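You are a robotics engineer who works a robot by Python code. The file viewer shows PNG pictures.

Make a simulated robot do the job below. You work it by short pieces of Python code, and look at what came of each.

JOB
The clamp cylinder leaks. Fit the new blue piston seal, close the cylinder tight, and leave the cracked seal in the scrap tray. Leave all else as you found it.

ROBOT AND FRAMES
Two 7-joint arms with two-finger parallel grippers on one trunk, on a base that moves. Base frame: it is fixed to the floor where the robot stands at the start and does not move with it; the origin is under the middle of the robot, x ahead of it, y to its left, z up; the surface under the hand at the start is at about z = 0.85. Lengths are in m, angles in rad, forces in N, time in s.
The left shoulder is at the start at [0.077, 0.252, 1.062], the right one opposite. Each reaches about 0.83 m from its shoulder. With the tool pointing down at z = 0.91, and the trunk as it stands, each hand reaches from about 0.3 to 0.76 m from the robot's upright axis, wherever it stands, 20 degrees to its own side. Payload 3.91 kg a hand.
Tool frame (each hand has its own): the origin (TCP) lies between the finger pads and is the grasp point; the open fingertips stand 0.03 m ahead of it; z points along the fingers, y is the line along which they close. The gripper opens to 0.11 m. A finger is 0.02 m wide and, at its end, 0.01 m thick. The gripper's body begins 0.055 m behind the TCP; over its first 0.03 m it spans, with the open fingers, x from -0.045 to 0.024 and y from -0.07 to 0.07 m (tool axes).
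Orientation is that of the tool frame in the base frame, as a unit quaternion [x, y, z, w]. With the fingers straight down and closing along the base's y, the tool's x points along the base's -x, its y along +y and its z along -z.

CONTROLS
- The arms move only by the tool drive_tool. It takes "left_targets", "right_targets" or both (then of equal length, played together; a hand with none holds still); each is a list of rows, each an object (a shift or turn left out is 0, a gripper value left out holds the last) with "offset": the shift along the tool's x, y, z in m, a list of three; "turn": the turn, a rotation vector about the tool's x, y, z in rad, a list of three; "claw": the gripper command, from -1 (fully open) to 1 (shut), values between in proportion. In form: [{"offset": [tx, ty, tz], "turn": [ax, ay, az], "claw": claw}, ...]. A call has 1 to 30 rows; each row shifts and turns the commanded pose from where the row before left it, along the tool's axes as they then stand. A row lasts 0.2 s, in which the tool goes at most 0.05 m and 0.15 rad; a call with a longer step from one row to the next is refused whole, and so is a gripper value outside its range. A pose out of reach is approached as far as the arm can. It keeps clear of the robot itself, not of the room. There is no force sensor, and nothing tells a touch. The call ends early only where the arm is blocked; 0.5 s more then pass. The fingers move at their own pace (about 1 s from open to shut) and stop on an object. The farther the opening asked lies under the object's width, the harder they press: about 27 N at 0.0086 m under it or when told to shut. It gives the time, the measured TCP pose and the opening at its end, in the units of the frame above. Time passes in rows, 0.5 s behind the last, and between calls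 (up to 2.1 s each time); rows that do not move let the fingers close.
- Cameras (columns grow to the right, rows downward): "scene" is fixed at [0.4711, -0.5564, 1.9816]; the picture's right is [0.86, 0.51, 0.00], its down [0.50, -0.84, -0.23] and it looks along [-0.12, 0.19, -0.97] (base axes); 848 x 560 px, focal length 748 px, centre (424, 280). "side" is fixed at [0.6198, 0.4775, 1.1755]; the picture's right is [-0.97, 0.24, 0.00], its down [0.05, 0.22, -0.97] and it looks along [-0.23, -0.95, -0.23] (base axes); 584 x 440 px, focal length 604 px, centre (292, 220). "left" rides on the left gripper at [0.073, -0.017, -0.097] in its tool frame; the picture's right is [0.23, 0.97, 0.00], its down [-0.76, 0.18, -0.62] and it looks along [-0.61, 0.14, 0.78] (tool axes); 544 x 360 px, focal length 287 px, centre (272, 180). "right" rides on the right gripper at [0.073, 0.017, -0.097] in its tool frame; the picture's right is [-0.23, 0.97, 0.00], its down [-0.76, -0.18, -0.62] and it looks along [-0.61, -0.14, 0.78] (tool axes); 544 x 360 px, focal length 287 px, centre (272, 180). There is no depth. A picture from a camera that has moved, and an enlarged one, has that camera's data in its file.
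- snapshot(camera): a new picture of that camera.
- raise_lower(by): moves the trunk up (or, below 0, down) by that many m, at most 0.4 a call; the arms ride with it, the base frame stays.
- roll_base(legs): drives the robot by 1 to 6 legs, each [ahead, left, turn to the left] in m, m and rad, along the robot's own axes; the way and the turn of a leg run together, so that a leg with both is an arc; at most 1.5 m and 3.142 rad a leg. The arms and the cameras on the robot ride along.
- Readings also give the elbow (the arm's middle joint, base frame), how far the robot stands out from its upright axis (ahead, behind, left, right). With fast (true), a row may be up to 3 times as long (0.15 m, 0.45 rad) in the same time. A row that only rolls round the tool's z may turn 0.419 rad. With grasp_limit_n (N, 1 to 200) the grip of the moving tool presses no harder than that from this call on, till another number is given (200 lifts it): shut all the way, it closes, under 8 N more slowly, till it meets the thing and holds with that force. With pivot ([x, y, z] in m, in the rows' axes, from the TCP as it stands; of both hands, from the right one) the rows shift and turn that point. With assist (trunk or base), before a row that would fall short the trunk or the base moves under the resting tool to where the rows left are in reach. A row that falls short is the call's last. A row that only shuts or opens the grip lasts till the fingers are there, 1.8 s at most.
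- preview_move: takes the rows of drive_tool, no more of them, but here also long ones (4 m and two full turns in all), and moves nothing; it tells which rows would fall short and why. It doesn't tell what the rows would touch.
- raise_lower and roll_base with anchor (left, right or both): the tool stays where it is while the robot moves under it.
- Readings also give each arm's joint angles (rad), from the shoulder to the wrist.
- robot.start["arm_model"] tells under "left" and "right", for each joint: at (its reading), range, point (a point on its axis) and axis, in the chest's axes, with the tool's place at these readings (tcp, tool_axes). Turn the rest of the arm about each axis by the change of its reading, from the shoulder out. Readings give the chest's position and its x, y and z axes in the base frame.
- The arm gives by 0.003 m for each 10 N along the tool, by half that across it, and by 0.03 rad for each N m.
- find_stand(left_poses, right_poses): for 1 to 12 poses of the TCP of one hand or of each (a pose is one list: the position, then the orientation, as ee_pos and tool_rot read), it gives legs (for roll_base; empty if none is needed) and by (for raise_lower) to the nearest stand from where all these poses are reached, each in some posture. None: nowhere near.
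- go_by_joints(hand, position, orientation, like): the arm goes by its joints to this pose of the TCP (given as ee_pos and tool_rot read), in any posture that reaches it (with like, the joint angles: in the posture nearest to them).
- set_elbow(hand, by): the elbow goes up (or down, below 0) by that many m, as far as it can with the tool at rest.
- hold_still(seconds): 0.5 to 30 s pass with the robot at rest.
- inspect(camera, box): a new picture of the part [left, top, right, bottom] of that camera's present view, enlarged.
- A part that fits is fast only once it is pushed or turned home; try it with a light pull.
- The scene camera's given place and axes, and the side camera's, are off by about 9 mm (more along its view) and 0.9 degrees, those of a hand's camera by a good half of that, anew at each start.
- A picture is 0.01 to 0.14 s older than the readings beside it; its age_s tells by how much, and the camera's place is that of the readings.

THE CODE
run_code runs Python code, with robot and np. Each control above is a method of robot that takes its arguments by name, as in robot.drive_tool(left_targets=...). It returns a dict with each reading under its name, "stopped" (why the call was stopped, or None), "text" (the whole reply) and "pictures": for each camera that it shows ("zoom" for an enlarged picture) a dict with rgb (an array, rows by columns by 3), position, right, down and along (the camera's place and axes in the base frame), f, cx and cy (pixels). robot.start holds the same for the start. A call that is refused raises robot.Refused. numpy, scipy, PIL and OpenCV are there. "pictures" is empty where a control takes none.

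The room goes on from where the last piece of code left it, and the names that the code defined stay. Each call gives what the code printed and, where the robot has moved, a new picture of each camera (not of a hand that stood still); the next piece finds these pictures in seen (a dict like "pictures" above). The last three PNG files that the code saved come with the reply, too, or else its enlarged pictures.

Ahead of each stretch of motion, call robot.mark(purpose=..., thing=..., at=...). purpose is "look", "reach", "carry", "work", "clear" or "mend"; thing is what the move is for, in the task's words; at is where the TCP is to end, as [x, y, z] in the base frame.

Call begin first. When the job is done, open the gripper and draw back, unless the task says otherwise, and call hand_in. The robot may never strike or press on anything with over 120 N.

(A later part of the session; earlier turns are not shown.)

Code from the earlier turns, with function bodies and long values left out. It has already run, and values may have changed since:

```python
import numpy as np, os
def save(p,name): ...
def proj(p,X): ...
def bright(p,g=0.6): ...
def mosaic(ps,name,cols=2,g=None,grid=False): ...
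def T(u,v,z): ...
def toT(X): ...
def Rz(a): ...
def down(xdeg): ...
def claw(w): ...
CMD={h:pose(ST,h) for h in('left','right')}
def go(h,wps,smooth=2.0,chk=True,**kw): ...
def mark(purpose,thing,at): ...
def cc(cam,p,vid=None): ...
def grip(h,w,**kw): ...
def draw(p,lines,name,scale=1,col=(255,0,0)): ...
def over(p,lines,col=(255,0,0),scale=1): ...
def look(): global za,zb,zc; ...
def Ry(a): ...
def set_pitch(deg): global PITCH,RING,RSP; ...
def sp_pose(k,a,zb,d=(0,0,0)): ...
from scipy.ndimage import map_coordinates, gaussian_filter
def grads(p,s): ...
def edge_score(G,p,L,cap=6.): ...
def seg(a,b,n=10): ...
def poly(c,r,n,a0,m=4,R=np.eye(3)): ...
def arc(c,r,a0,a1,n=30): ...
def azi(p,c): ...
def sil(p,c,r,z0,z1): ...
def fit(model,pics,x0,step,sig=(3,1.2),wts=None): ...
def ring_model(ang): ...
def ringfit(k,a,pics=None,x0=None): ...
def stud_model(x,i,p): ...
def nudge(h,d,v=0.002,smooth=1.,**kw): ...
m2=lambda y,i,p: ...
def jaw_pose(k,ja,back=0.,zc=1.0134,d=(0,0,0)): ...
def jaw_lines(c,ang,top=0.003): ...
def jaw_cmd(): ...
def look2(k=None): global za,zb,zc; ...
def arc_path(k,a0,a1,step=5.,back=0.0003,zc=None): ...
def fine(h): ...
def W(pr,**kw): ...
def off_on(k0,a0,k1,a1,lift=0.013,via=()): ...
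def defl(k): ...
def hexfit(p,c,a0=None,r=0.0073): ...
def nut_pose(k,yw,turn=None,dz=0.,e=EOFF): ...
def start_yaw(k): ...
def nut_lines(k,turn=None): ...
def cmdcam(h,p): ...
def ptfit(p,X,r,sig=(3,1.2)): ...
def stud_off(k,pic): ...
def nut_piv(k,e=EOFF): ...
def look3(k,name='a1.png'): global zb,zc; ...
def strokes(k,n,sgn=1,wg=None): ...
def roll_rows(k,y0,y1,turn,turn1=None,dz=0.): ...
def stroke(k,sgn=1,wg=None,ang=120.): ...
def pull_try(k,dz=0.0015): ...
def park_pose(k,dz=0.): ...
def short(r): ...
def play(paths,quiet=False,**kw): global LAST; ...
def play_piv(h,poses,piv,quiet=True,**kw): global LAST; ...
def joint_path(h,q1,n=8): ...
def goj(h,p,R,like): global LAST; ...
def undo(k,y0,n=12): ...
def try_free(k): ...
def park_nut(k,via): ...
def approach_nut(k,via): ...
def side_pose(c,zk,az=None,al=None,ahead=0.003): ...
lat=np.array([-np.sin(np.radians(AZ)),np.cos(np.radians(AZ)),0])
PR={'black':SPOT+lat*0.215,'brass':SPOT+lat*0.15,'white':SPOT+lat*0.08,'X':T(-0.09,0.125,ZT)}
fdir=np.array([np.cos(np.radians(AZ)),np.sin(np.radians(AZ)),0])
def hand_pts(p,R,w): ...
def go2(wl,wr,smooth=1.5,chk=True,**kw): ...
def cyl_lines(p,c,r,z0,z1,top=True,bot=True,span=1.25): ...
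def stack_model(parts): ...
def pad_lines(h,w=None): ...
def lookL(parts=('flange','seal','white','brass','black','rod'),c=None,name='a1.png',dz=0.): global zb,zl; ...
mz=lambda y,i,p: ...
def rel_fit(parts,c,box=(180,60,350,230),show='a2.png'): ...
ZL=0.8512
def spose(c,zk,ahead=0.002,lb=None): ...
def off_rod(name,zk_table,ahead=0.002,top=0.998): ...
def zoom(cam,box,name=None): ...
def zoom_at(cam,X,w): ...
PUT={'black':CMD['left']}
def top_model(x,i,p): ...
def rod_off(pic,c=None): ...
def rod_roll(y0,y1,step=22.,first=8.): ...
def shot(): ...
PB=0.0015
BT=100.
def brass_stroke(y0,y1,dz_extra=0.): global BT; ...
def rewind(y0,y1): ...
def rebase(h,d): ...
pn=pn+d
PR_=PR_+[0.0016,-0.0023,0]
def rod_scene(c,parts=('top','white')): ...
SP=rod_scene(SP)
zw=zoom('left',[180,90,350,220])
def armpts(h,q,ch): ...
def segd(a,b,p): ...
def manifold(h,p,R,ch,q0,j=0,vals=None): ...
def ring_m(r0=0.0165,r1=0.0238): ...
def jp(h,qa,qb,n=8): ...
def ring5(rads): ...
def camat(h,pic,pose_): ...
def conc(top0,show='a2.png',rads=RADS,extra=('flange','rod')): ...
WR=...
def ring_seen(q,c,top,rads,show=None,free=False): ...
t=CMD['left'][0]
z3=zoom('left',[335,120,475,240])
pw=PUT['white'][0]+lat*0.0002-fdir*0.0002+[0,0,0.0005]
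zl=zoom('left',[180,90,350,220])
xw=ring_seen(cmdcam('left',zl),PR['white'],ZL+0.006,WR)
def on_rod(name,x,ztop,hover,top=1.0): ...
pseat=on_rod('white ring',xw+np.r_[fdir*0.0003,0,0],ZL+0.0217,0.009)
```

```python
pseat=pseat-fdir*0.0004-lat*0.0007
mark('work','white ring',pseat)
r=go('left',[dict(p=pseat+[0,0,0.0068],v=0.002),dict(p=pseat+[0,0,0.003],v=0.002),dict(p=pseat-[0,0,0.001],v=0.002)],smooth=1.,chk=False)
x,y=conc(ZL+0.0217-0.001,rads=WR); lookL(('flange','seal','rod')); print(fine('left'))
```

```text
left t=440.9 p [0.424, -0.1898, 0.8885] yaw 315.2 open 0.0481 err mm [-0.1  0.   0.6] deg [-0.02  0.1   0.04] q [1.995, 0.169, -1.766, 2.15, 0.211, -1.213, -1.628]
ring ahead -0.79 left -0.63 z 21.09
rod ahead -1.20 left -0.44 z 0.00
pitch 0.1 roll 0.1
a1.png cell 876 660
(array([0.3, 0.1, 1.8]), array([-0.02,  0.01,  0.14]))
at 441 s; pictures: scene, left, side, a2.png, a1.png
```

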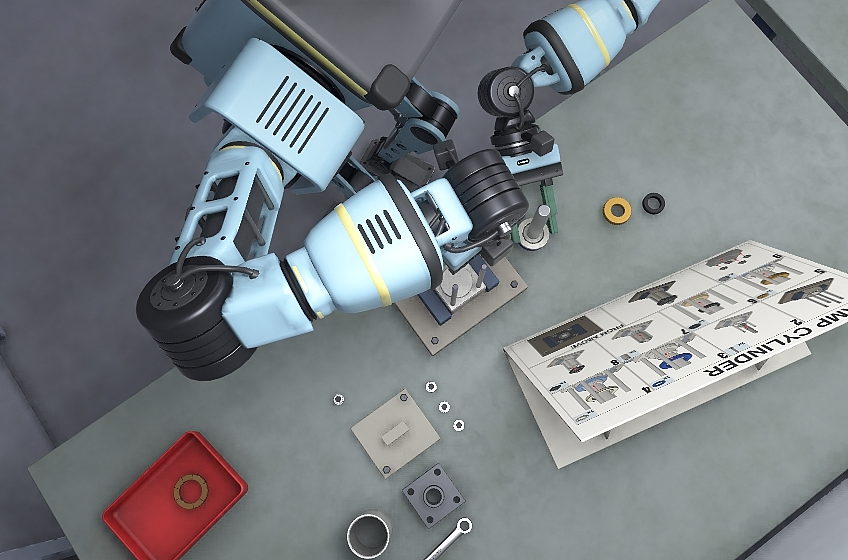

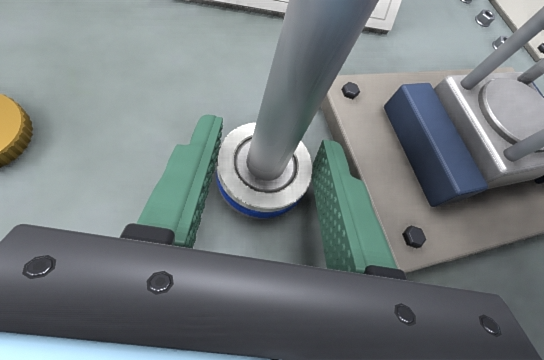

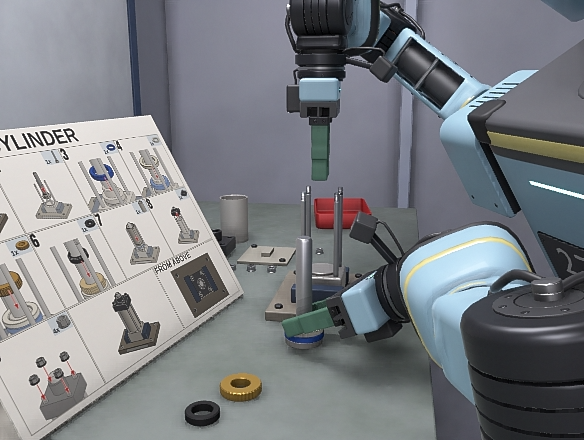

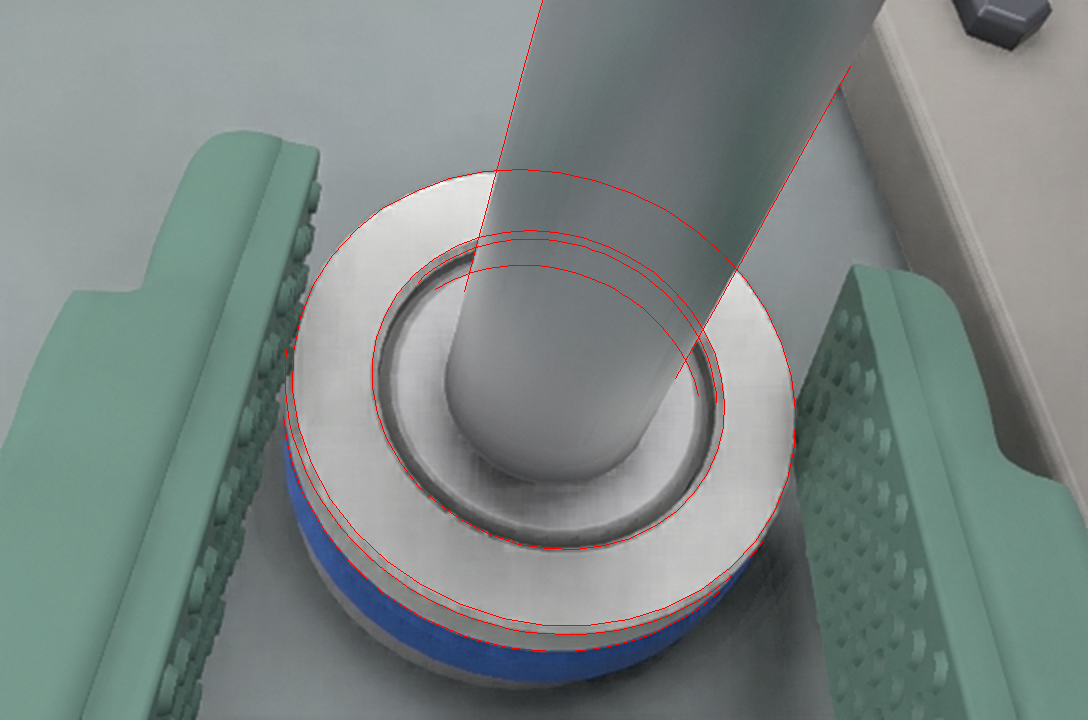

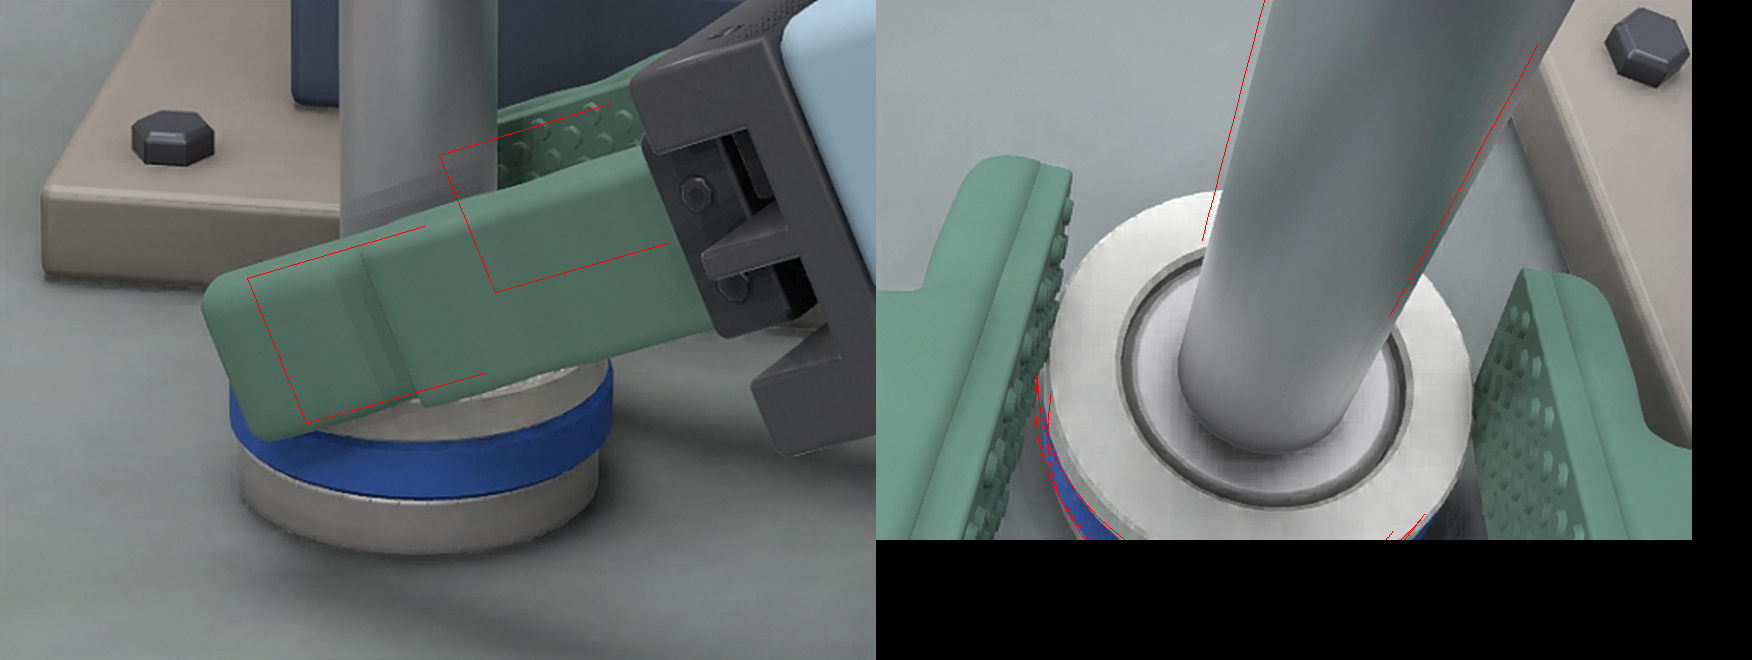

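```python
t=CMD['left'][0]; pb=PUT['brass'][0].copy()
mark('clear','white ring',t+[0,0,0.012]-fdir*0.046)
r=play({'left':[(t+[0,0,0.001],CMD['left'][1],claw(0.050)),(t+[0,0,0.0015],CMD['left'][1],claw(0.058))]},quiet=True)
mark('reach','brass nut',pb)
r=go('left',[dict(p=t+[0,0,0.009]-fdir*0.010,v=0.012),
  dict(p=t+[0,0,0.014]-fdir*0.046+lat*0.006,v=0.03),
  dict(p=pb+[0,0,0.024]-fdir*0.03-lat*0.012,v=0.04,w=0.054),
  dict(p=pb+[0,0,0.016]-fdir*0.010,v=0.015,w=0.052),
  dict(p=pb+[0,0,0.005]-fdir*0.001,v=0.008)],smooth=1.5)
BR=[(0.0112,0,0,6.283),(0.0208,0,0,6.283),(0.0104,-0.0008,1.9,4.4)]
zl=zoom('left',[180,90,350,220]); xb=ring_seen(cmdcam('left',zl),PR['brass'],ZL+0.0103,BR,'a2.png'); print(fine('left'))
print(pn,BT,PB,PR_, np.round(pn-spose(SP,ZL+0.0236,0.003)[0],4))
```

```text
left t=444.3 p [0.5223, -0.0883, 0.8782] yaw 314.9 open 0.0524 err mm [ 1.3 -0.3 -0.9] deg [-0.02 -0.17  0.11] q [2.049, 0.52, -1.808, 2.086, 0.227, -0.803, -1.728]
ring seen: ahead -3.07 left 0.41 up -0.34 pitch 0.0 roll 0.0
(array([ 1.7, -0.2, -0.4]), array([-0.04, -0.18,  0.08]))
[ 0.42564194 -0.19130927  0.89612421] 1500.0 0.0015 [ 0.43749263 -0.20286707  0.9868    ] [ 0.     -0.0018  0.    ]
at 444 s; pictures: scene, left, side, a2.png
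```

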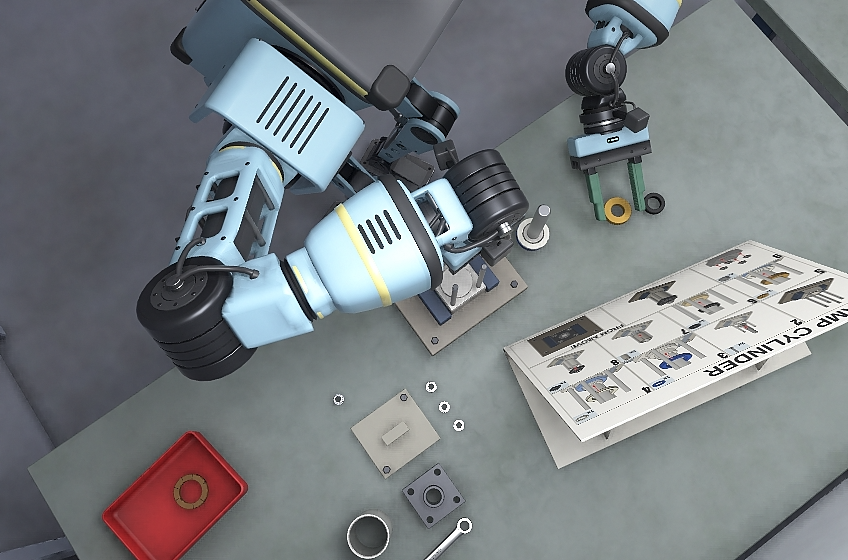

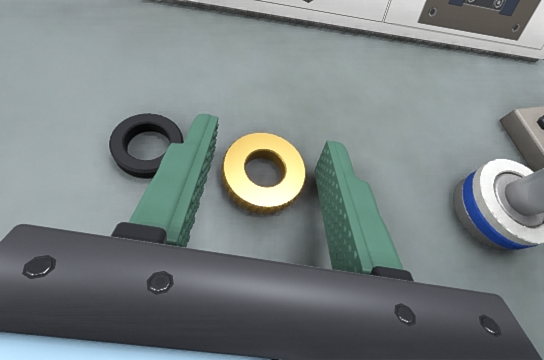

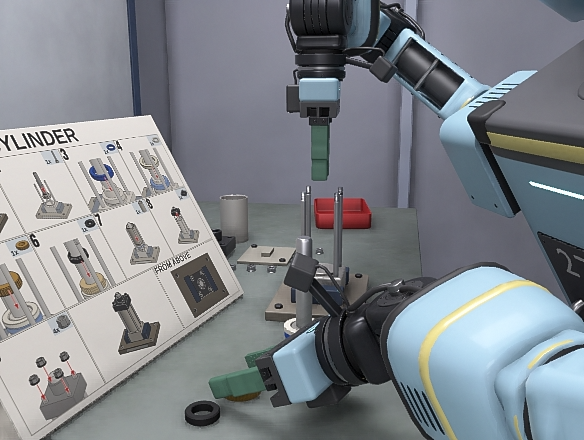

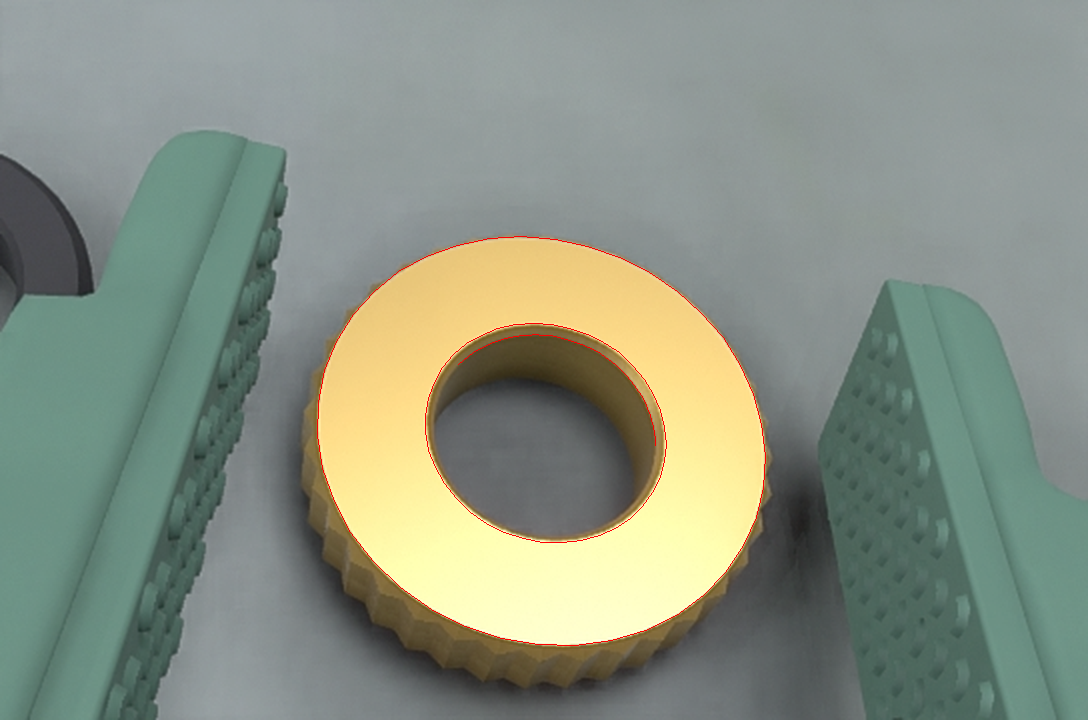

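```python
pb=PUT['brass'][0]-fdir*0.0028+lat*0.0003
r=go('left',[dict(p=pb,w=0.051,v=0.004)],smooth=1.,chk=False,quiet=True)
r=grip('left',0.034)
zl=zoom('left',[180,90,350,220]); xb=ring_seen(cmdcam('left',zl),PR['brass'],ZL+0.0103,BR)
t,R=CMD['left']; pnut=t+np.r_[SP[:2]-xb[:2],ZL+0.032-xb[2]]-fdir*0.0006-lat*0.0005   # pose with the nut seated
HT=0.1336-0.0217   # lift at which the nut's underside is level with the rod's tip
mark('carry','brass nut',pnut+[0,0,0.006])
up=pnut+[0,0,HT+0.012]
r=go('left',[dict(p=t+[0,0,0.014],v=0.01),dict(p=up+lat*0.075,v=0.04),dict(p=up+lat*0.012+[0,0,0.004],v=0.03),dict(p=up,v=0.01),dict(p=pnut+[0,0,HT+0.004],v=0.005)],smooth=1.3)
def tipcheck(rads,top,show='a2.png'):
    zl=zoom('left',[205,105,325,215]); q=cmdcam('left',zl); m5=ring5(rads); x=ring_seen(q,SP,top,rads,free=True)
    mt=lambda y,i,p:sil(p,np.r_[y,0],0.01,ZL+0.05,ZL+0.095)
    y=fit(mt,[q],SP[:2],[0.0005]*2,sig=(2,1.2)); d=np.r_[y-SP[:2],0]*1000; print('rod shaft: ahead %.2f left %.2f'%(d@fdir,d@lat))
    zb=zoom_at('side',SP+[0,0,0.14],75); zr=zoom('right',[420,0,544,140]); zs=zoom_at('scene',SP+[0,0,0.145],70)
    mosaic([over(bright(q,0.8),m5(x,0,q)+mt(y,0,q)+[arc(np.r_[y,ZL+0.1336],0.0081,0,6.283)],scale=1.5),zs,zb,zr],show); return x,y,q,zs,zb,zr
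res=tipcheck(BR,ZL+0.032+HT+0.004); print(fine('left'))
```

```text
left t=445.8 p [0.5213, -0.0867, 0.8744] yaw 314.9 open 0.043 err mm [ 1.3 -0.1  0.3] deg [-0.02 -0.17  0.11] q [2.037, 0.525, -1.81, 2.089, 0.211, -0.803, -1.724]
ring seen: ahead -2.70 left 0.90 up -0.42 pitch 0.0 roll 0.0
left t=448.5 p [0.4248, -0.1903, 1.0121] yaw 314.9 open 0.043 err mm [ 0.5 -0.5 -0. ] deg [-0.02 -0.17  0.11] q [2.367, 0.171, -1.635, 2.187, 0.602, -1.183, -1.588]
ring seen: ahead -0.41 left -0.53 up -0.25 pitch -0.3 roll 0.0
rod shaft: ahead -0.02 left -0.11
a2.png cell 848 560
(array([ 0.8, -1.1,  0. ]), array([-0.06, -0.18,  0.15]))
at 449 s; pictures: scene, left, side, a2.png
```

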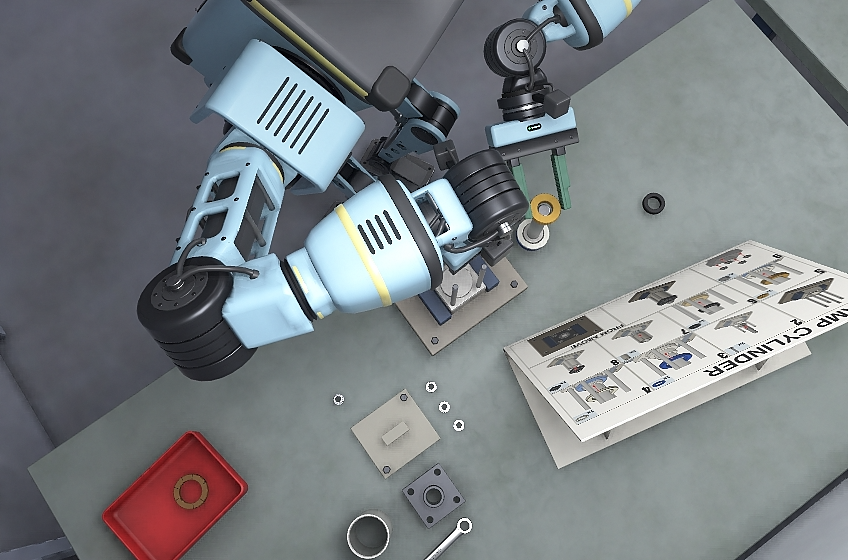

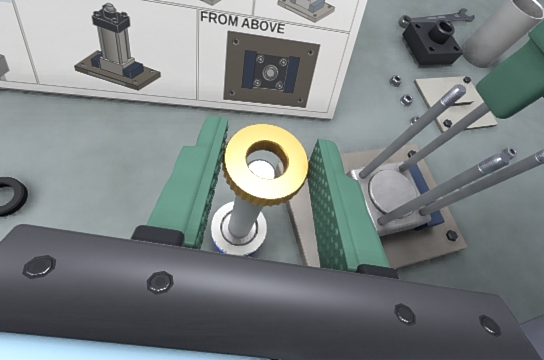

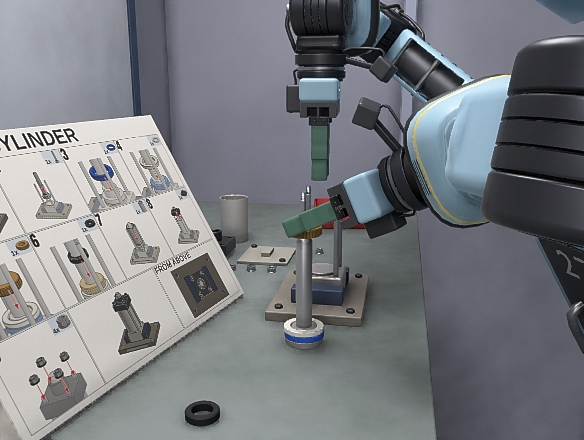

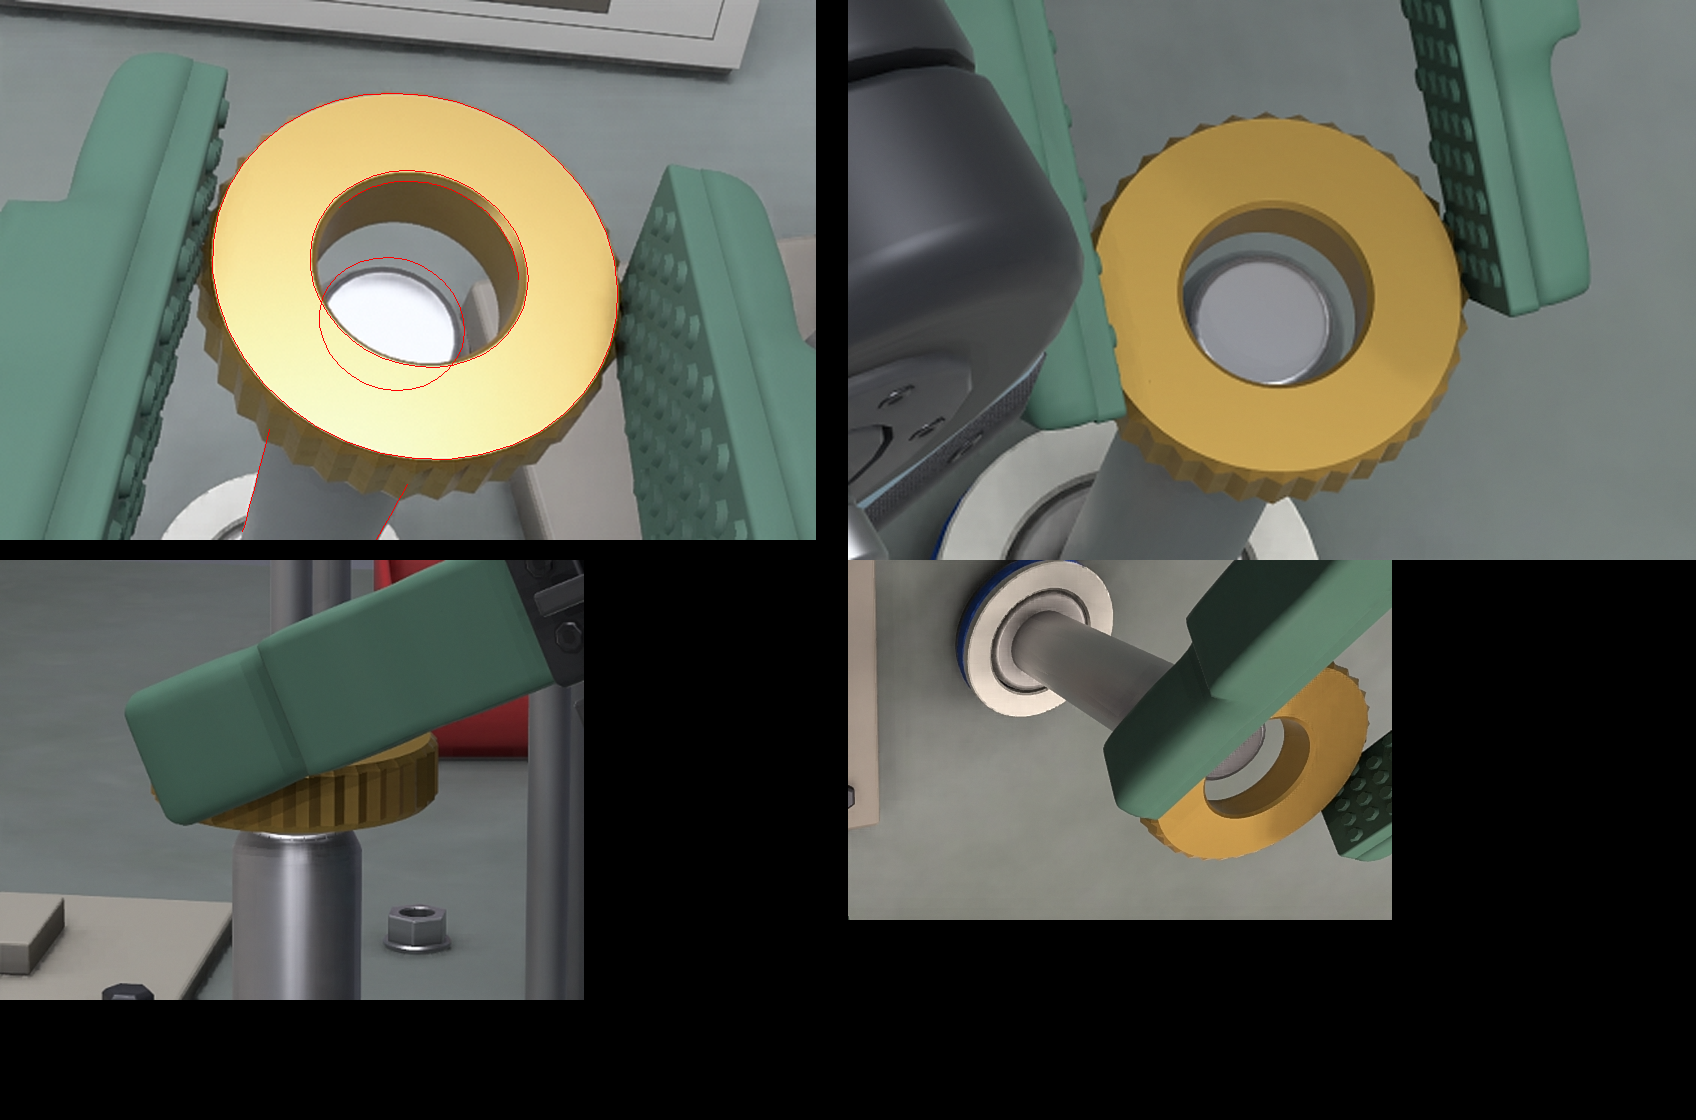

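```python
def tip_scene(zs,top,rads):
    ps=cc('scene',zs); m5=ring5(rads)
    y1=fit(lambda y,i,p:m5(np.r_[y,top,0,0],i,p),[ps],SP[:2],[0.0005]*2)
    y2=fit(lambda y,i,p:[arc(np.r_[y,ZL+0.1336],0.0081,0,6.283)],[ps],SP[:2],[0.0005]*2)
    for nm,y in(('ring',y1),('tip',y2)):
        d=np.r_[y-SP[:2],0]*1000; print(nm,'ahead %.2f left %.2f'%(d@fdir,d@lat))
    save(over(ps,m5(np.r_[y1,top,0,0],0,ps)+[arc(np.r_[y2,ZL+0.1336],0.0081,0,6.283)]),'a1.png'); return np.r_[y2-y1,0]
d=tip_scene(res[3],ZL+0.032+HT+0.004,BR)
q=res[2]; y=fit(lambda y,i,p:[arc(np.r_[y,ZL+0.1336],0.0081,azi(p,SP)+1.6,azi(p,SP)+4.7)],[q],SP[:2]-fdir[:2]*0.001,[0.0005]*2); dd=np.r_[y-SP[:2],0]*1000; print('tip by left cam: ahead %.2f left %.2f'%(dd@fdir,dd@lat))
```

```text
ring ahead 1.22 left -0.88
tip ahead -0.43 left 0.05
tip by left cam: ahead -1.99 left 0.69
at 449 s; pictures: a1.png
```

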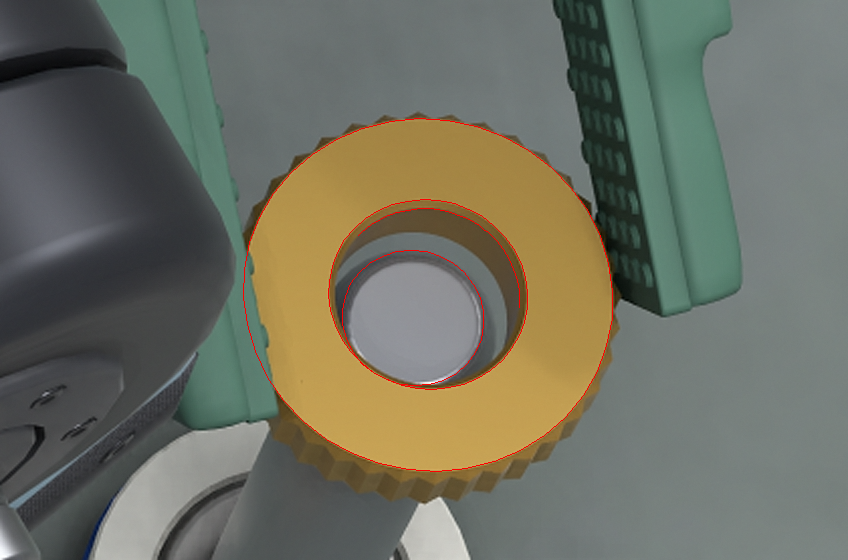

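```python
ct=-fdir*0.001+lat*0.0011
r=go('left',[dict(p=pnut+ct+[0,0,HT+0.001],v=0.002),dict(p=pnut+ct+[0,0,HT-0.006],v=0.002),dict(p=pnut+ct+[0,0,HT-0.018],v=0.005)],smooth=1.,chk=False)
zb=zoom_at('side',SP+[0,0,0.07],220); x,y=conc(ZL+0.032+HT-0.018,rads=BR); save(zb,'a1.png'); print(fine('left'))
```

```text
left t=450.7 p [0.4247, -0.1889, 0.9905] yaw 315.1 open 0.043 err mm [ 0.3 -0.5  0.4] deg [-0.08 -0.05  0.03] q [2.323, 0.171, -1.676, 2.197, 0.532, -1.189, -1.569]
ring ahead -1.80 left 0.63 z 126.35
rod ahead 0.50 left -0.32 z 0.00
pitch 0.2 roll 0.1
(array([ 0.3, -0.4,  0.4]), array([-0.12, -0.08,  0.09]))
at 451 s; pictures: scene, left, side, a2.png, a1.png
```

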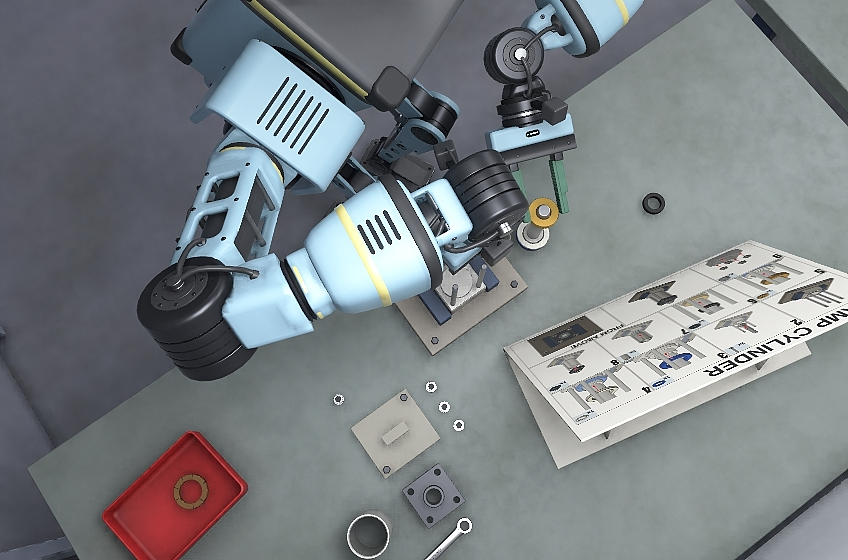

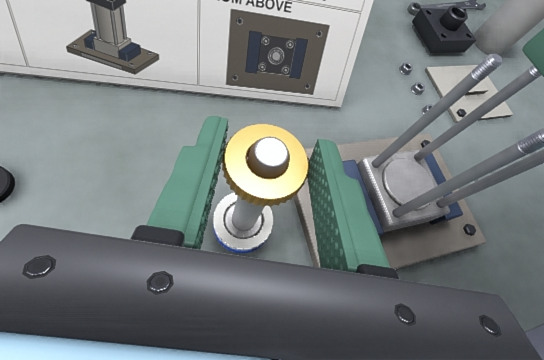

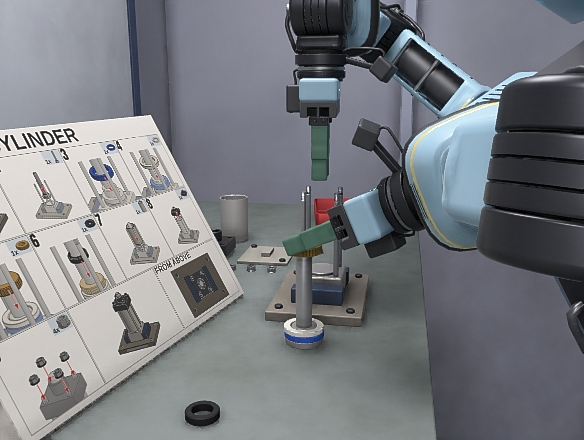

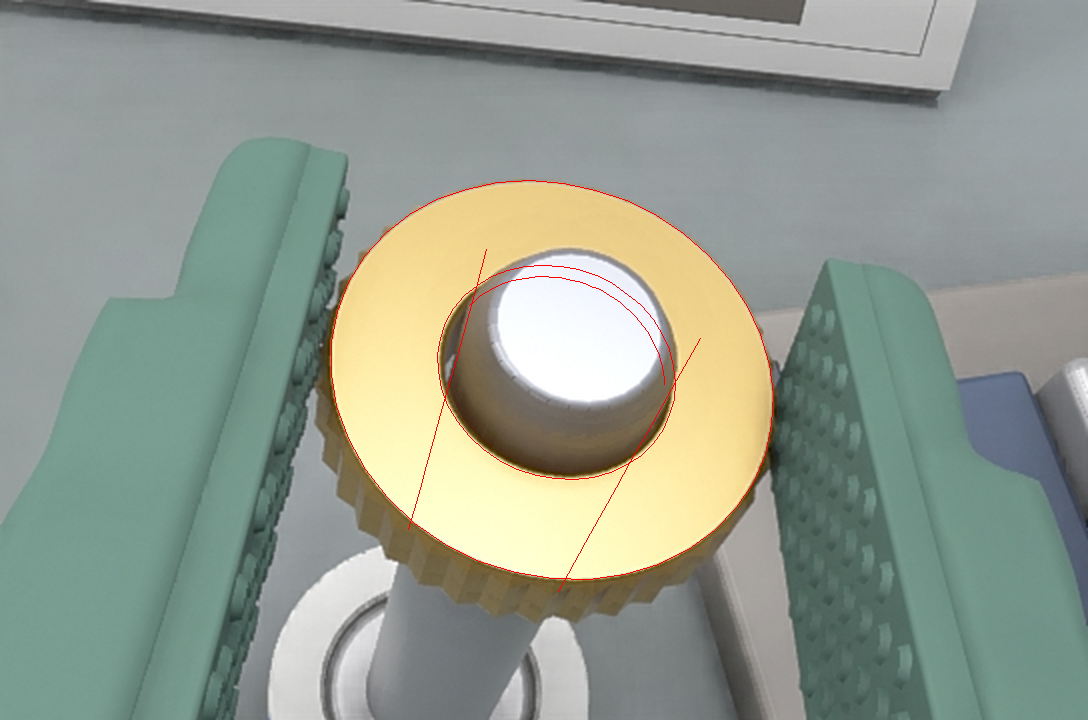

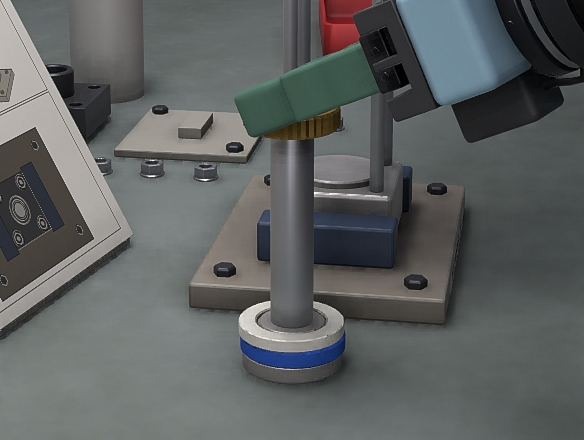

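```python
cb=-fdir*0.0005+lat*0.0002
r=go('left',[dict(p=pnut+ct*0.6+cb*0.4+[0,0,0.06],v=0.012),dict(p=pnut+cb+[0,0,0.016],v=0.012),dict(p=pnut+cb+[0,0,0.008],v=0.004)],smooth=1.3,chk=False)
x,y=conc(ZL+0.032+0.008,rads=BR); lookL(('flange','seal','rod')); print(fine('left'))
```

```text
left t=453.0 p [0.4237, -0.1904, 0.9043] yaw 315.1 open 0.043 err mm [-0.4 -1.1  0.1] deg [-0.08 -0.05  0.03] q [2.149, 0.145, -1.827, 2.168, 0.271, -1.194, -1.506]
ring ahead -1.20 left -0.28 z 40.26
rod ahead -0.72 left 0.03 z 0.00
pitch 0.0 roll -0.2
a1.png cell 876 660
(array([ 0.1, -0.5,  0.4]), array([ 0.  , -0.05,  0.08]))
at 453 s; pictures: scene, left, side, a2.png, a1.png
```

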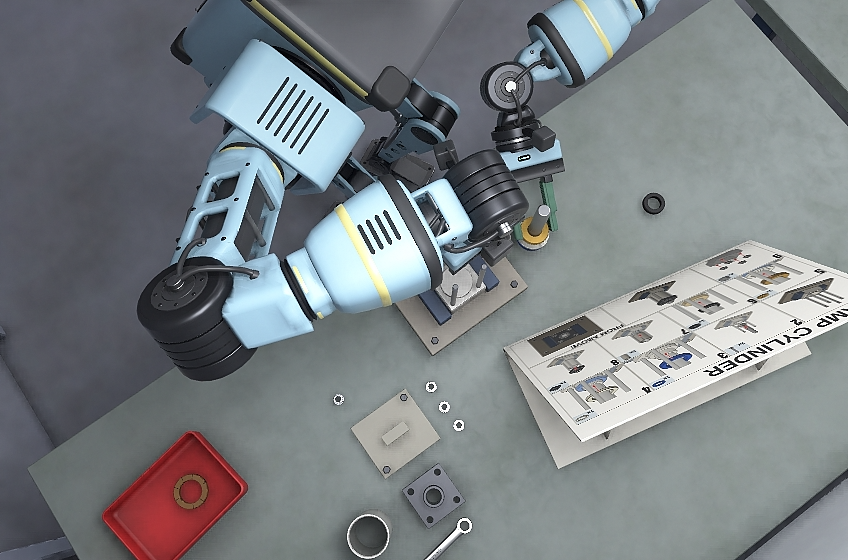

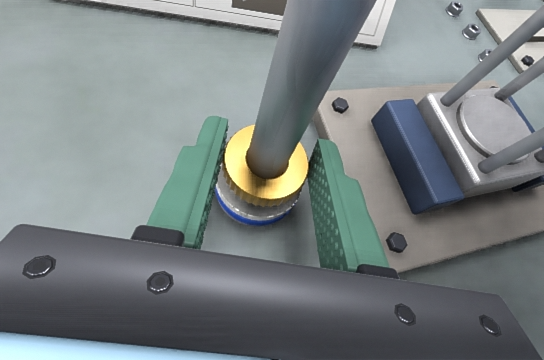

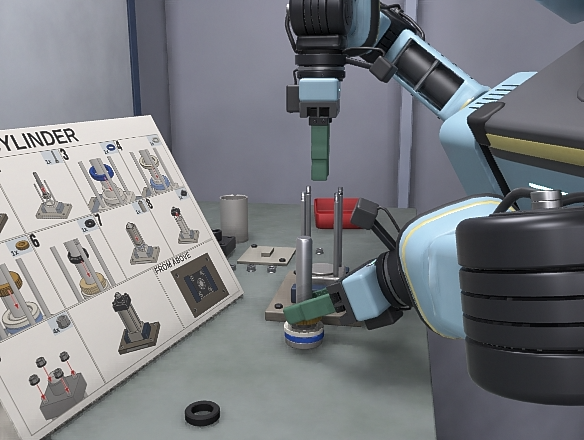

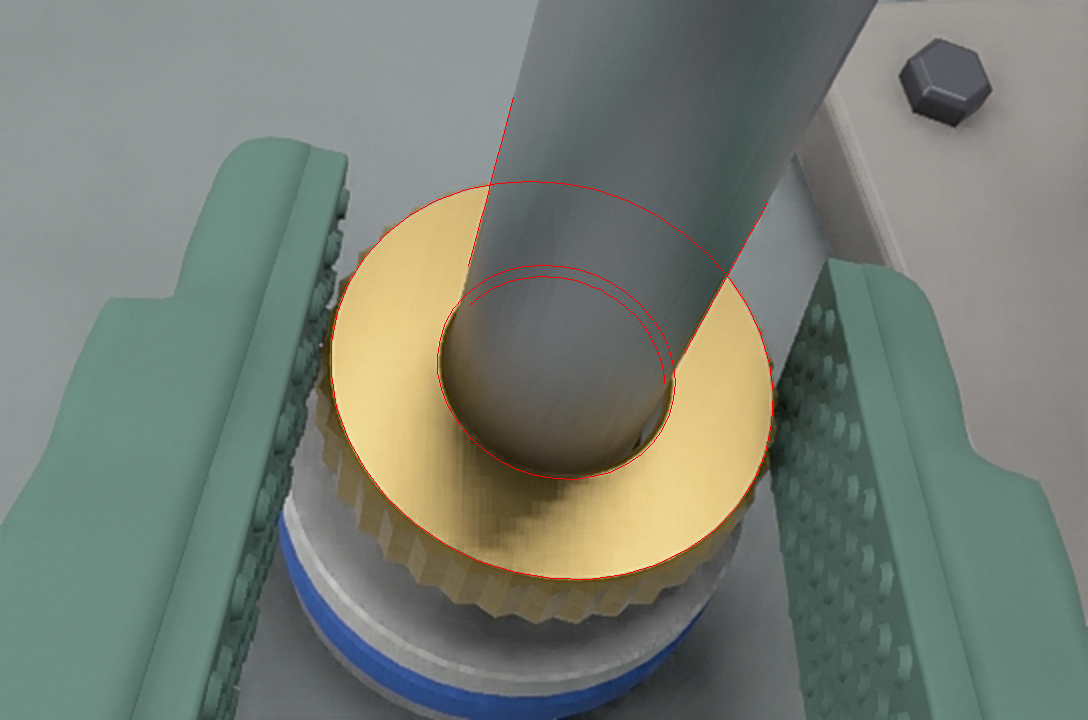

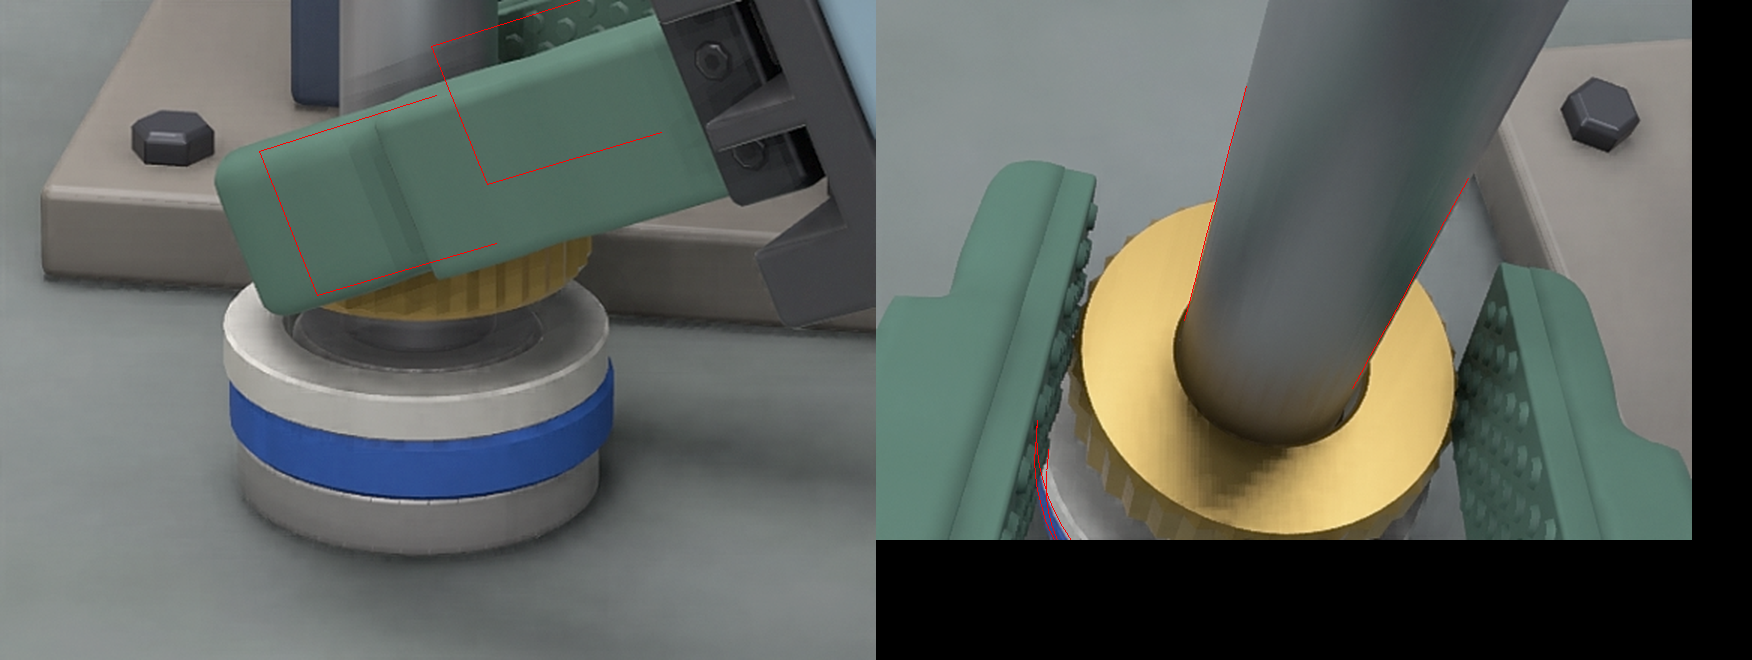

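```python
ps=cc('side',zb)
for nm,r0,z0,z1 in [('flange',0.023,0.002,0.006),('seal',0.0247,0.0095,0.014),('white',0.0247,0.017,0.0205),('rod',0.01,0.062,0.066)]:
    rt=np.array(ps['right'])*[1,1,0]; rt/=np.linalg.norm(rt)
    mm_=lambda y,i,p:sil(p,SP+rt*y[0],y[1],ZL+z0,ZL+z1)
    y=fit(mm_,[ps],[0,r0],[0.0004,0.0004],sig=(2,1.2)); print(nm,'offset %.2f dia %.2f'%(y[0]*1000,y[1]*2000))
cb_=T(0.215,-0.305,0.9385); z5=zoom_at('scene',cb_,75); pc=cc('scene',z5)
img=np.asarray(z5['rgb']).astype(float).mean(2)
y=fit(lambda y,i,p:[arc(np.r_[y[:2],0.9385],y[2],0,6.283,60)],[pc],np.r_[cb_[:2],0.0275],[0.0007]*3); print('barrel outer',toT(np.r_[y[:2],0]),y[2]*2000); BARC=np.r_[y[:2],0.9385]
rs=np.arange(0.023,0.029,0.0001)
for a in (0,60,120,180,240,300):
    prof=[]
    for r_ in rs:
        uv=proj(pc,arc(BARC,r_,np.radians(a-15),np.radians(a+15),20))-0.5; prof.append(map_coordinates(img,[uv[:,1],uv[:,0]],order=1).mean())
    g=np.abs(np.gradient(prof)); pk=[(round(rs[i]*2000,1),round(g[i],1)) for i in range(1,len(g)-1) if g[i]>g[i-1] and g[i]>=g[i+1] and g[i]>1.5]; print(a,pk)
save(z5,'a1.png')
```

```text
flange offset 0.07 dia 46.42
seal offset 0.41 dia 49.34
white offset -1.23 dia 47.17
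rod offset -0.08 dia 20.04
barrel outer [ 0.21653757 -0.30545982  0.        ] 52.97337157448423
0 [(np.float64(49.2), np.float64(6.4)), (np.float64(50.2), np.float64(6.2)), (np.float64(51.8), np.float64(12.3)), (np.float64(52.4), np.float64(13.5)), (np.float64(55.0), np.float64(15.5)), (np.float64(55.6), np.float64(15.0))]
60 [(np.float64(52.8), np.float64(16.9)), (np.float64(55.0), np.float64(26.5))]
120 [(np.float64(52.8), np.float64(16.9)), (np.float64(55.0), np.float64(27.9))]
180 [(np.float64(49.4), np.float64(6.9)), (np.float64(50.4), np.float64(7.2)), (np.float64(52.8), np.float64(9.9)), (np.float64(56.0), np.float64(18.6))]
240 [(np.float64(47.0), np.float64(14.8)), (np.float64(50.0), np.float64(8.3)), (np.float64(53.0), np.float64(35.4))]
300 [(np.float64(46.8), np.float64(13.0)), (np.float64(49.8), np.float64(15.1)), (np.float64(52.0), np.float64(2.1)), (np.float64(52.8), np.float64(33.2)), (np.float64(53.8), np.float64(1.6)), (np.float64(56.4), np.float64(15.0)), (np.float64(57.0), np.float64(7.5)), (np.float64(57.6), np.float64(5.8))]
at 453 s; pictures: a1.png
```

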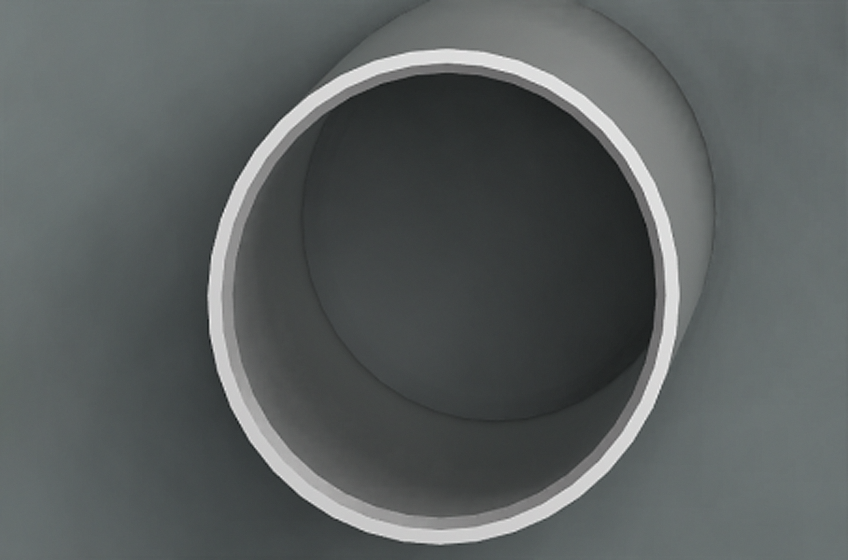

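```python
pn=pnut+cb+fdir*0.0003+lat*0.0002; Rn=CMD['left'][1]
PR_=SP+[0,0,0.1356]
mark('reach','piston rod',PR_)
r=go2([dict(p=pn+[0,0,0.0048],v=0.0008)],[dict(p=PR_+[-0.008,-0.018,0.075],R=down(108),w=0.032,v=0.03),dict(p=PR_+[0,0,0.045],R=down(100),v=0.018),dict(p=PR_+[0,0,0.022],v=0.01)],smooth=1.3)
zr=zoom('right',[200,70,360,210]); d,im=rod_off(zr); print('rod seen by right',d); lookL(('flange','seal','rod')); save(im,'a2.png'); print(fine('left'),fine('right'))
```

```text
left t=455.8 p [0.4247, -0.1908, 0.9021] yaw 315.0 open 0.043 err mm [ 0.2 -1.4  1.1] deg [-0.11 -0.13  0.05] q [2.14, 0.147, -1.834, 2.164, 0.257, -1.189, -1.504]
right t=455.8 p [0.4374, -0.2017, 1.0087] yaw 100.1 open 0.0318 err mm [-0.3  0.7 -0.1] deg [-0.15 -0.18  0.07] q [-0.251, 2.557, 1.1, 1.986, 2.14, -1.347, 2.581]
rod seen by right [ 1.05838015 -0.09310307]
a1.png cell 876 660
(array([ 0.1, -1.2,  1.5]), array([-0.1 , -0.19, -0.01])) (array([-0.6,  0.3, -0. ]), array([-0.14, -0.19,  0.  ]))
at 456 s; pictures: scene, right, side, a1.png, a2.png
```

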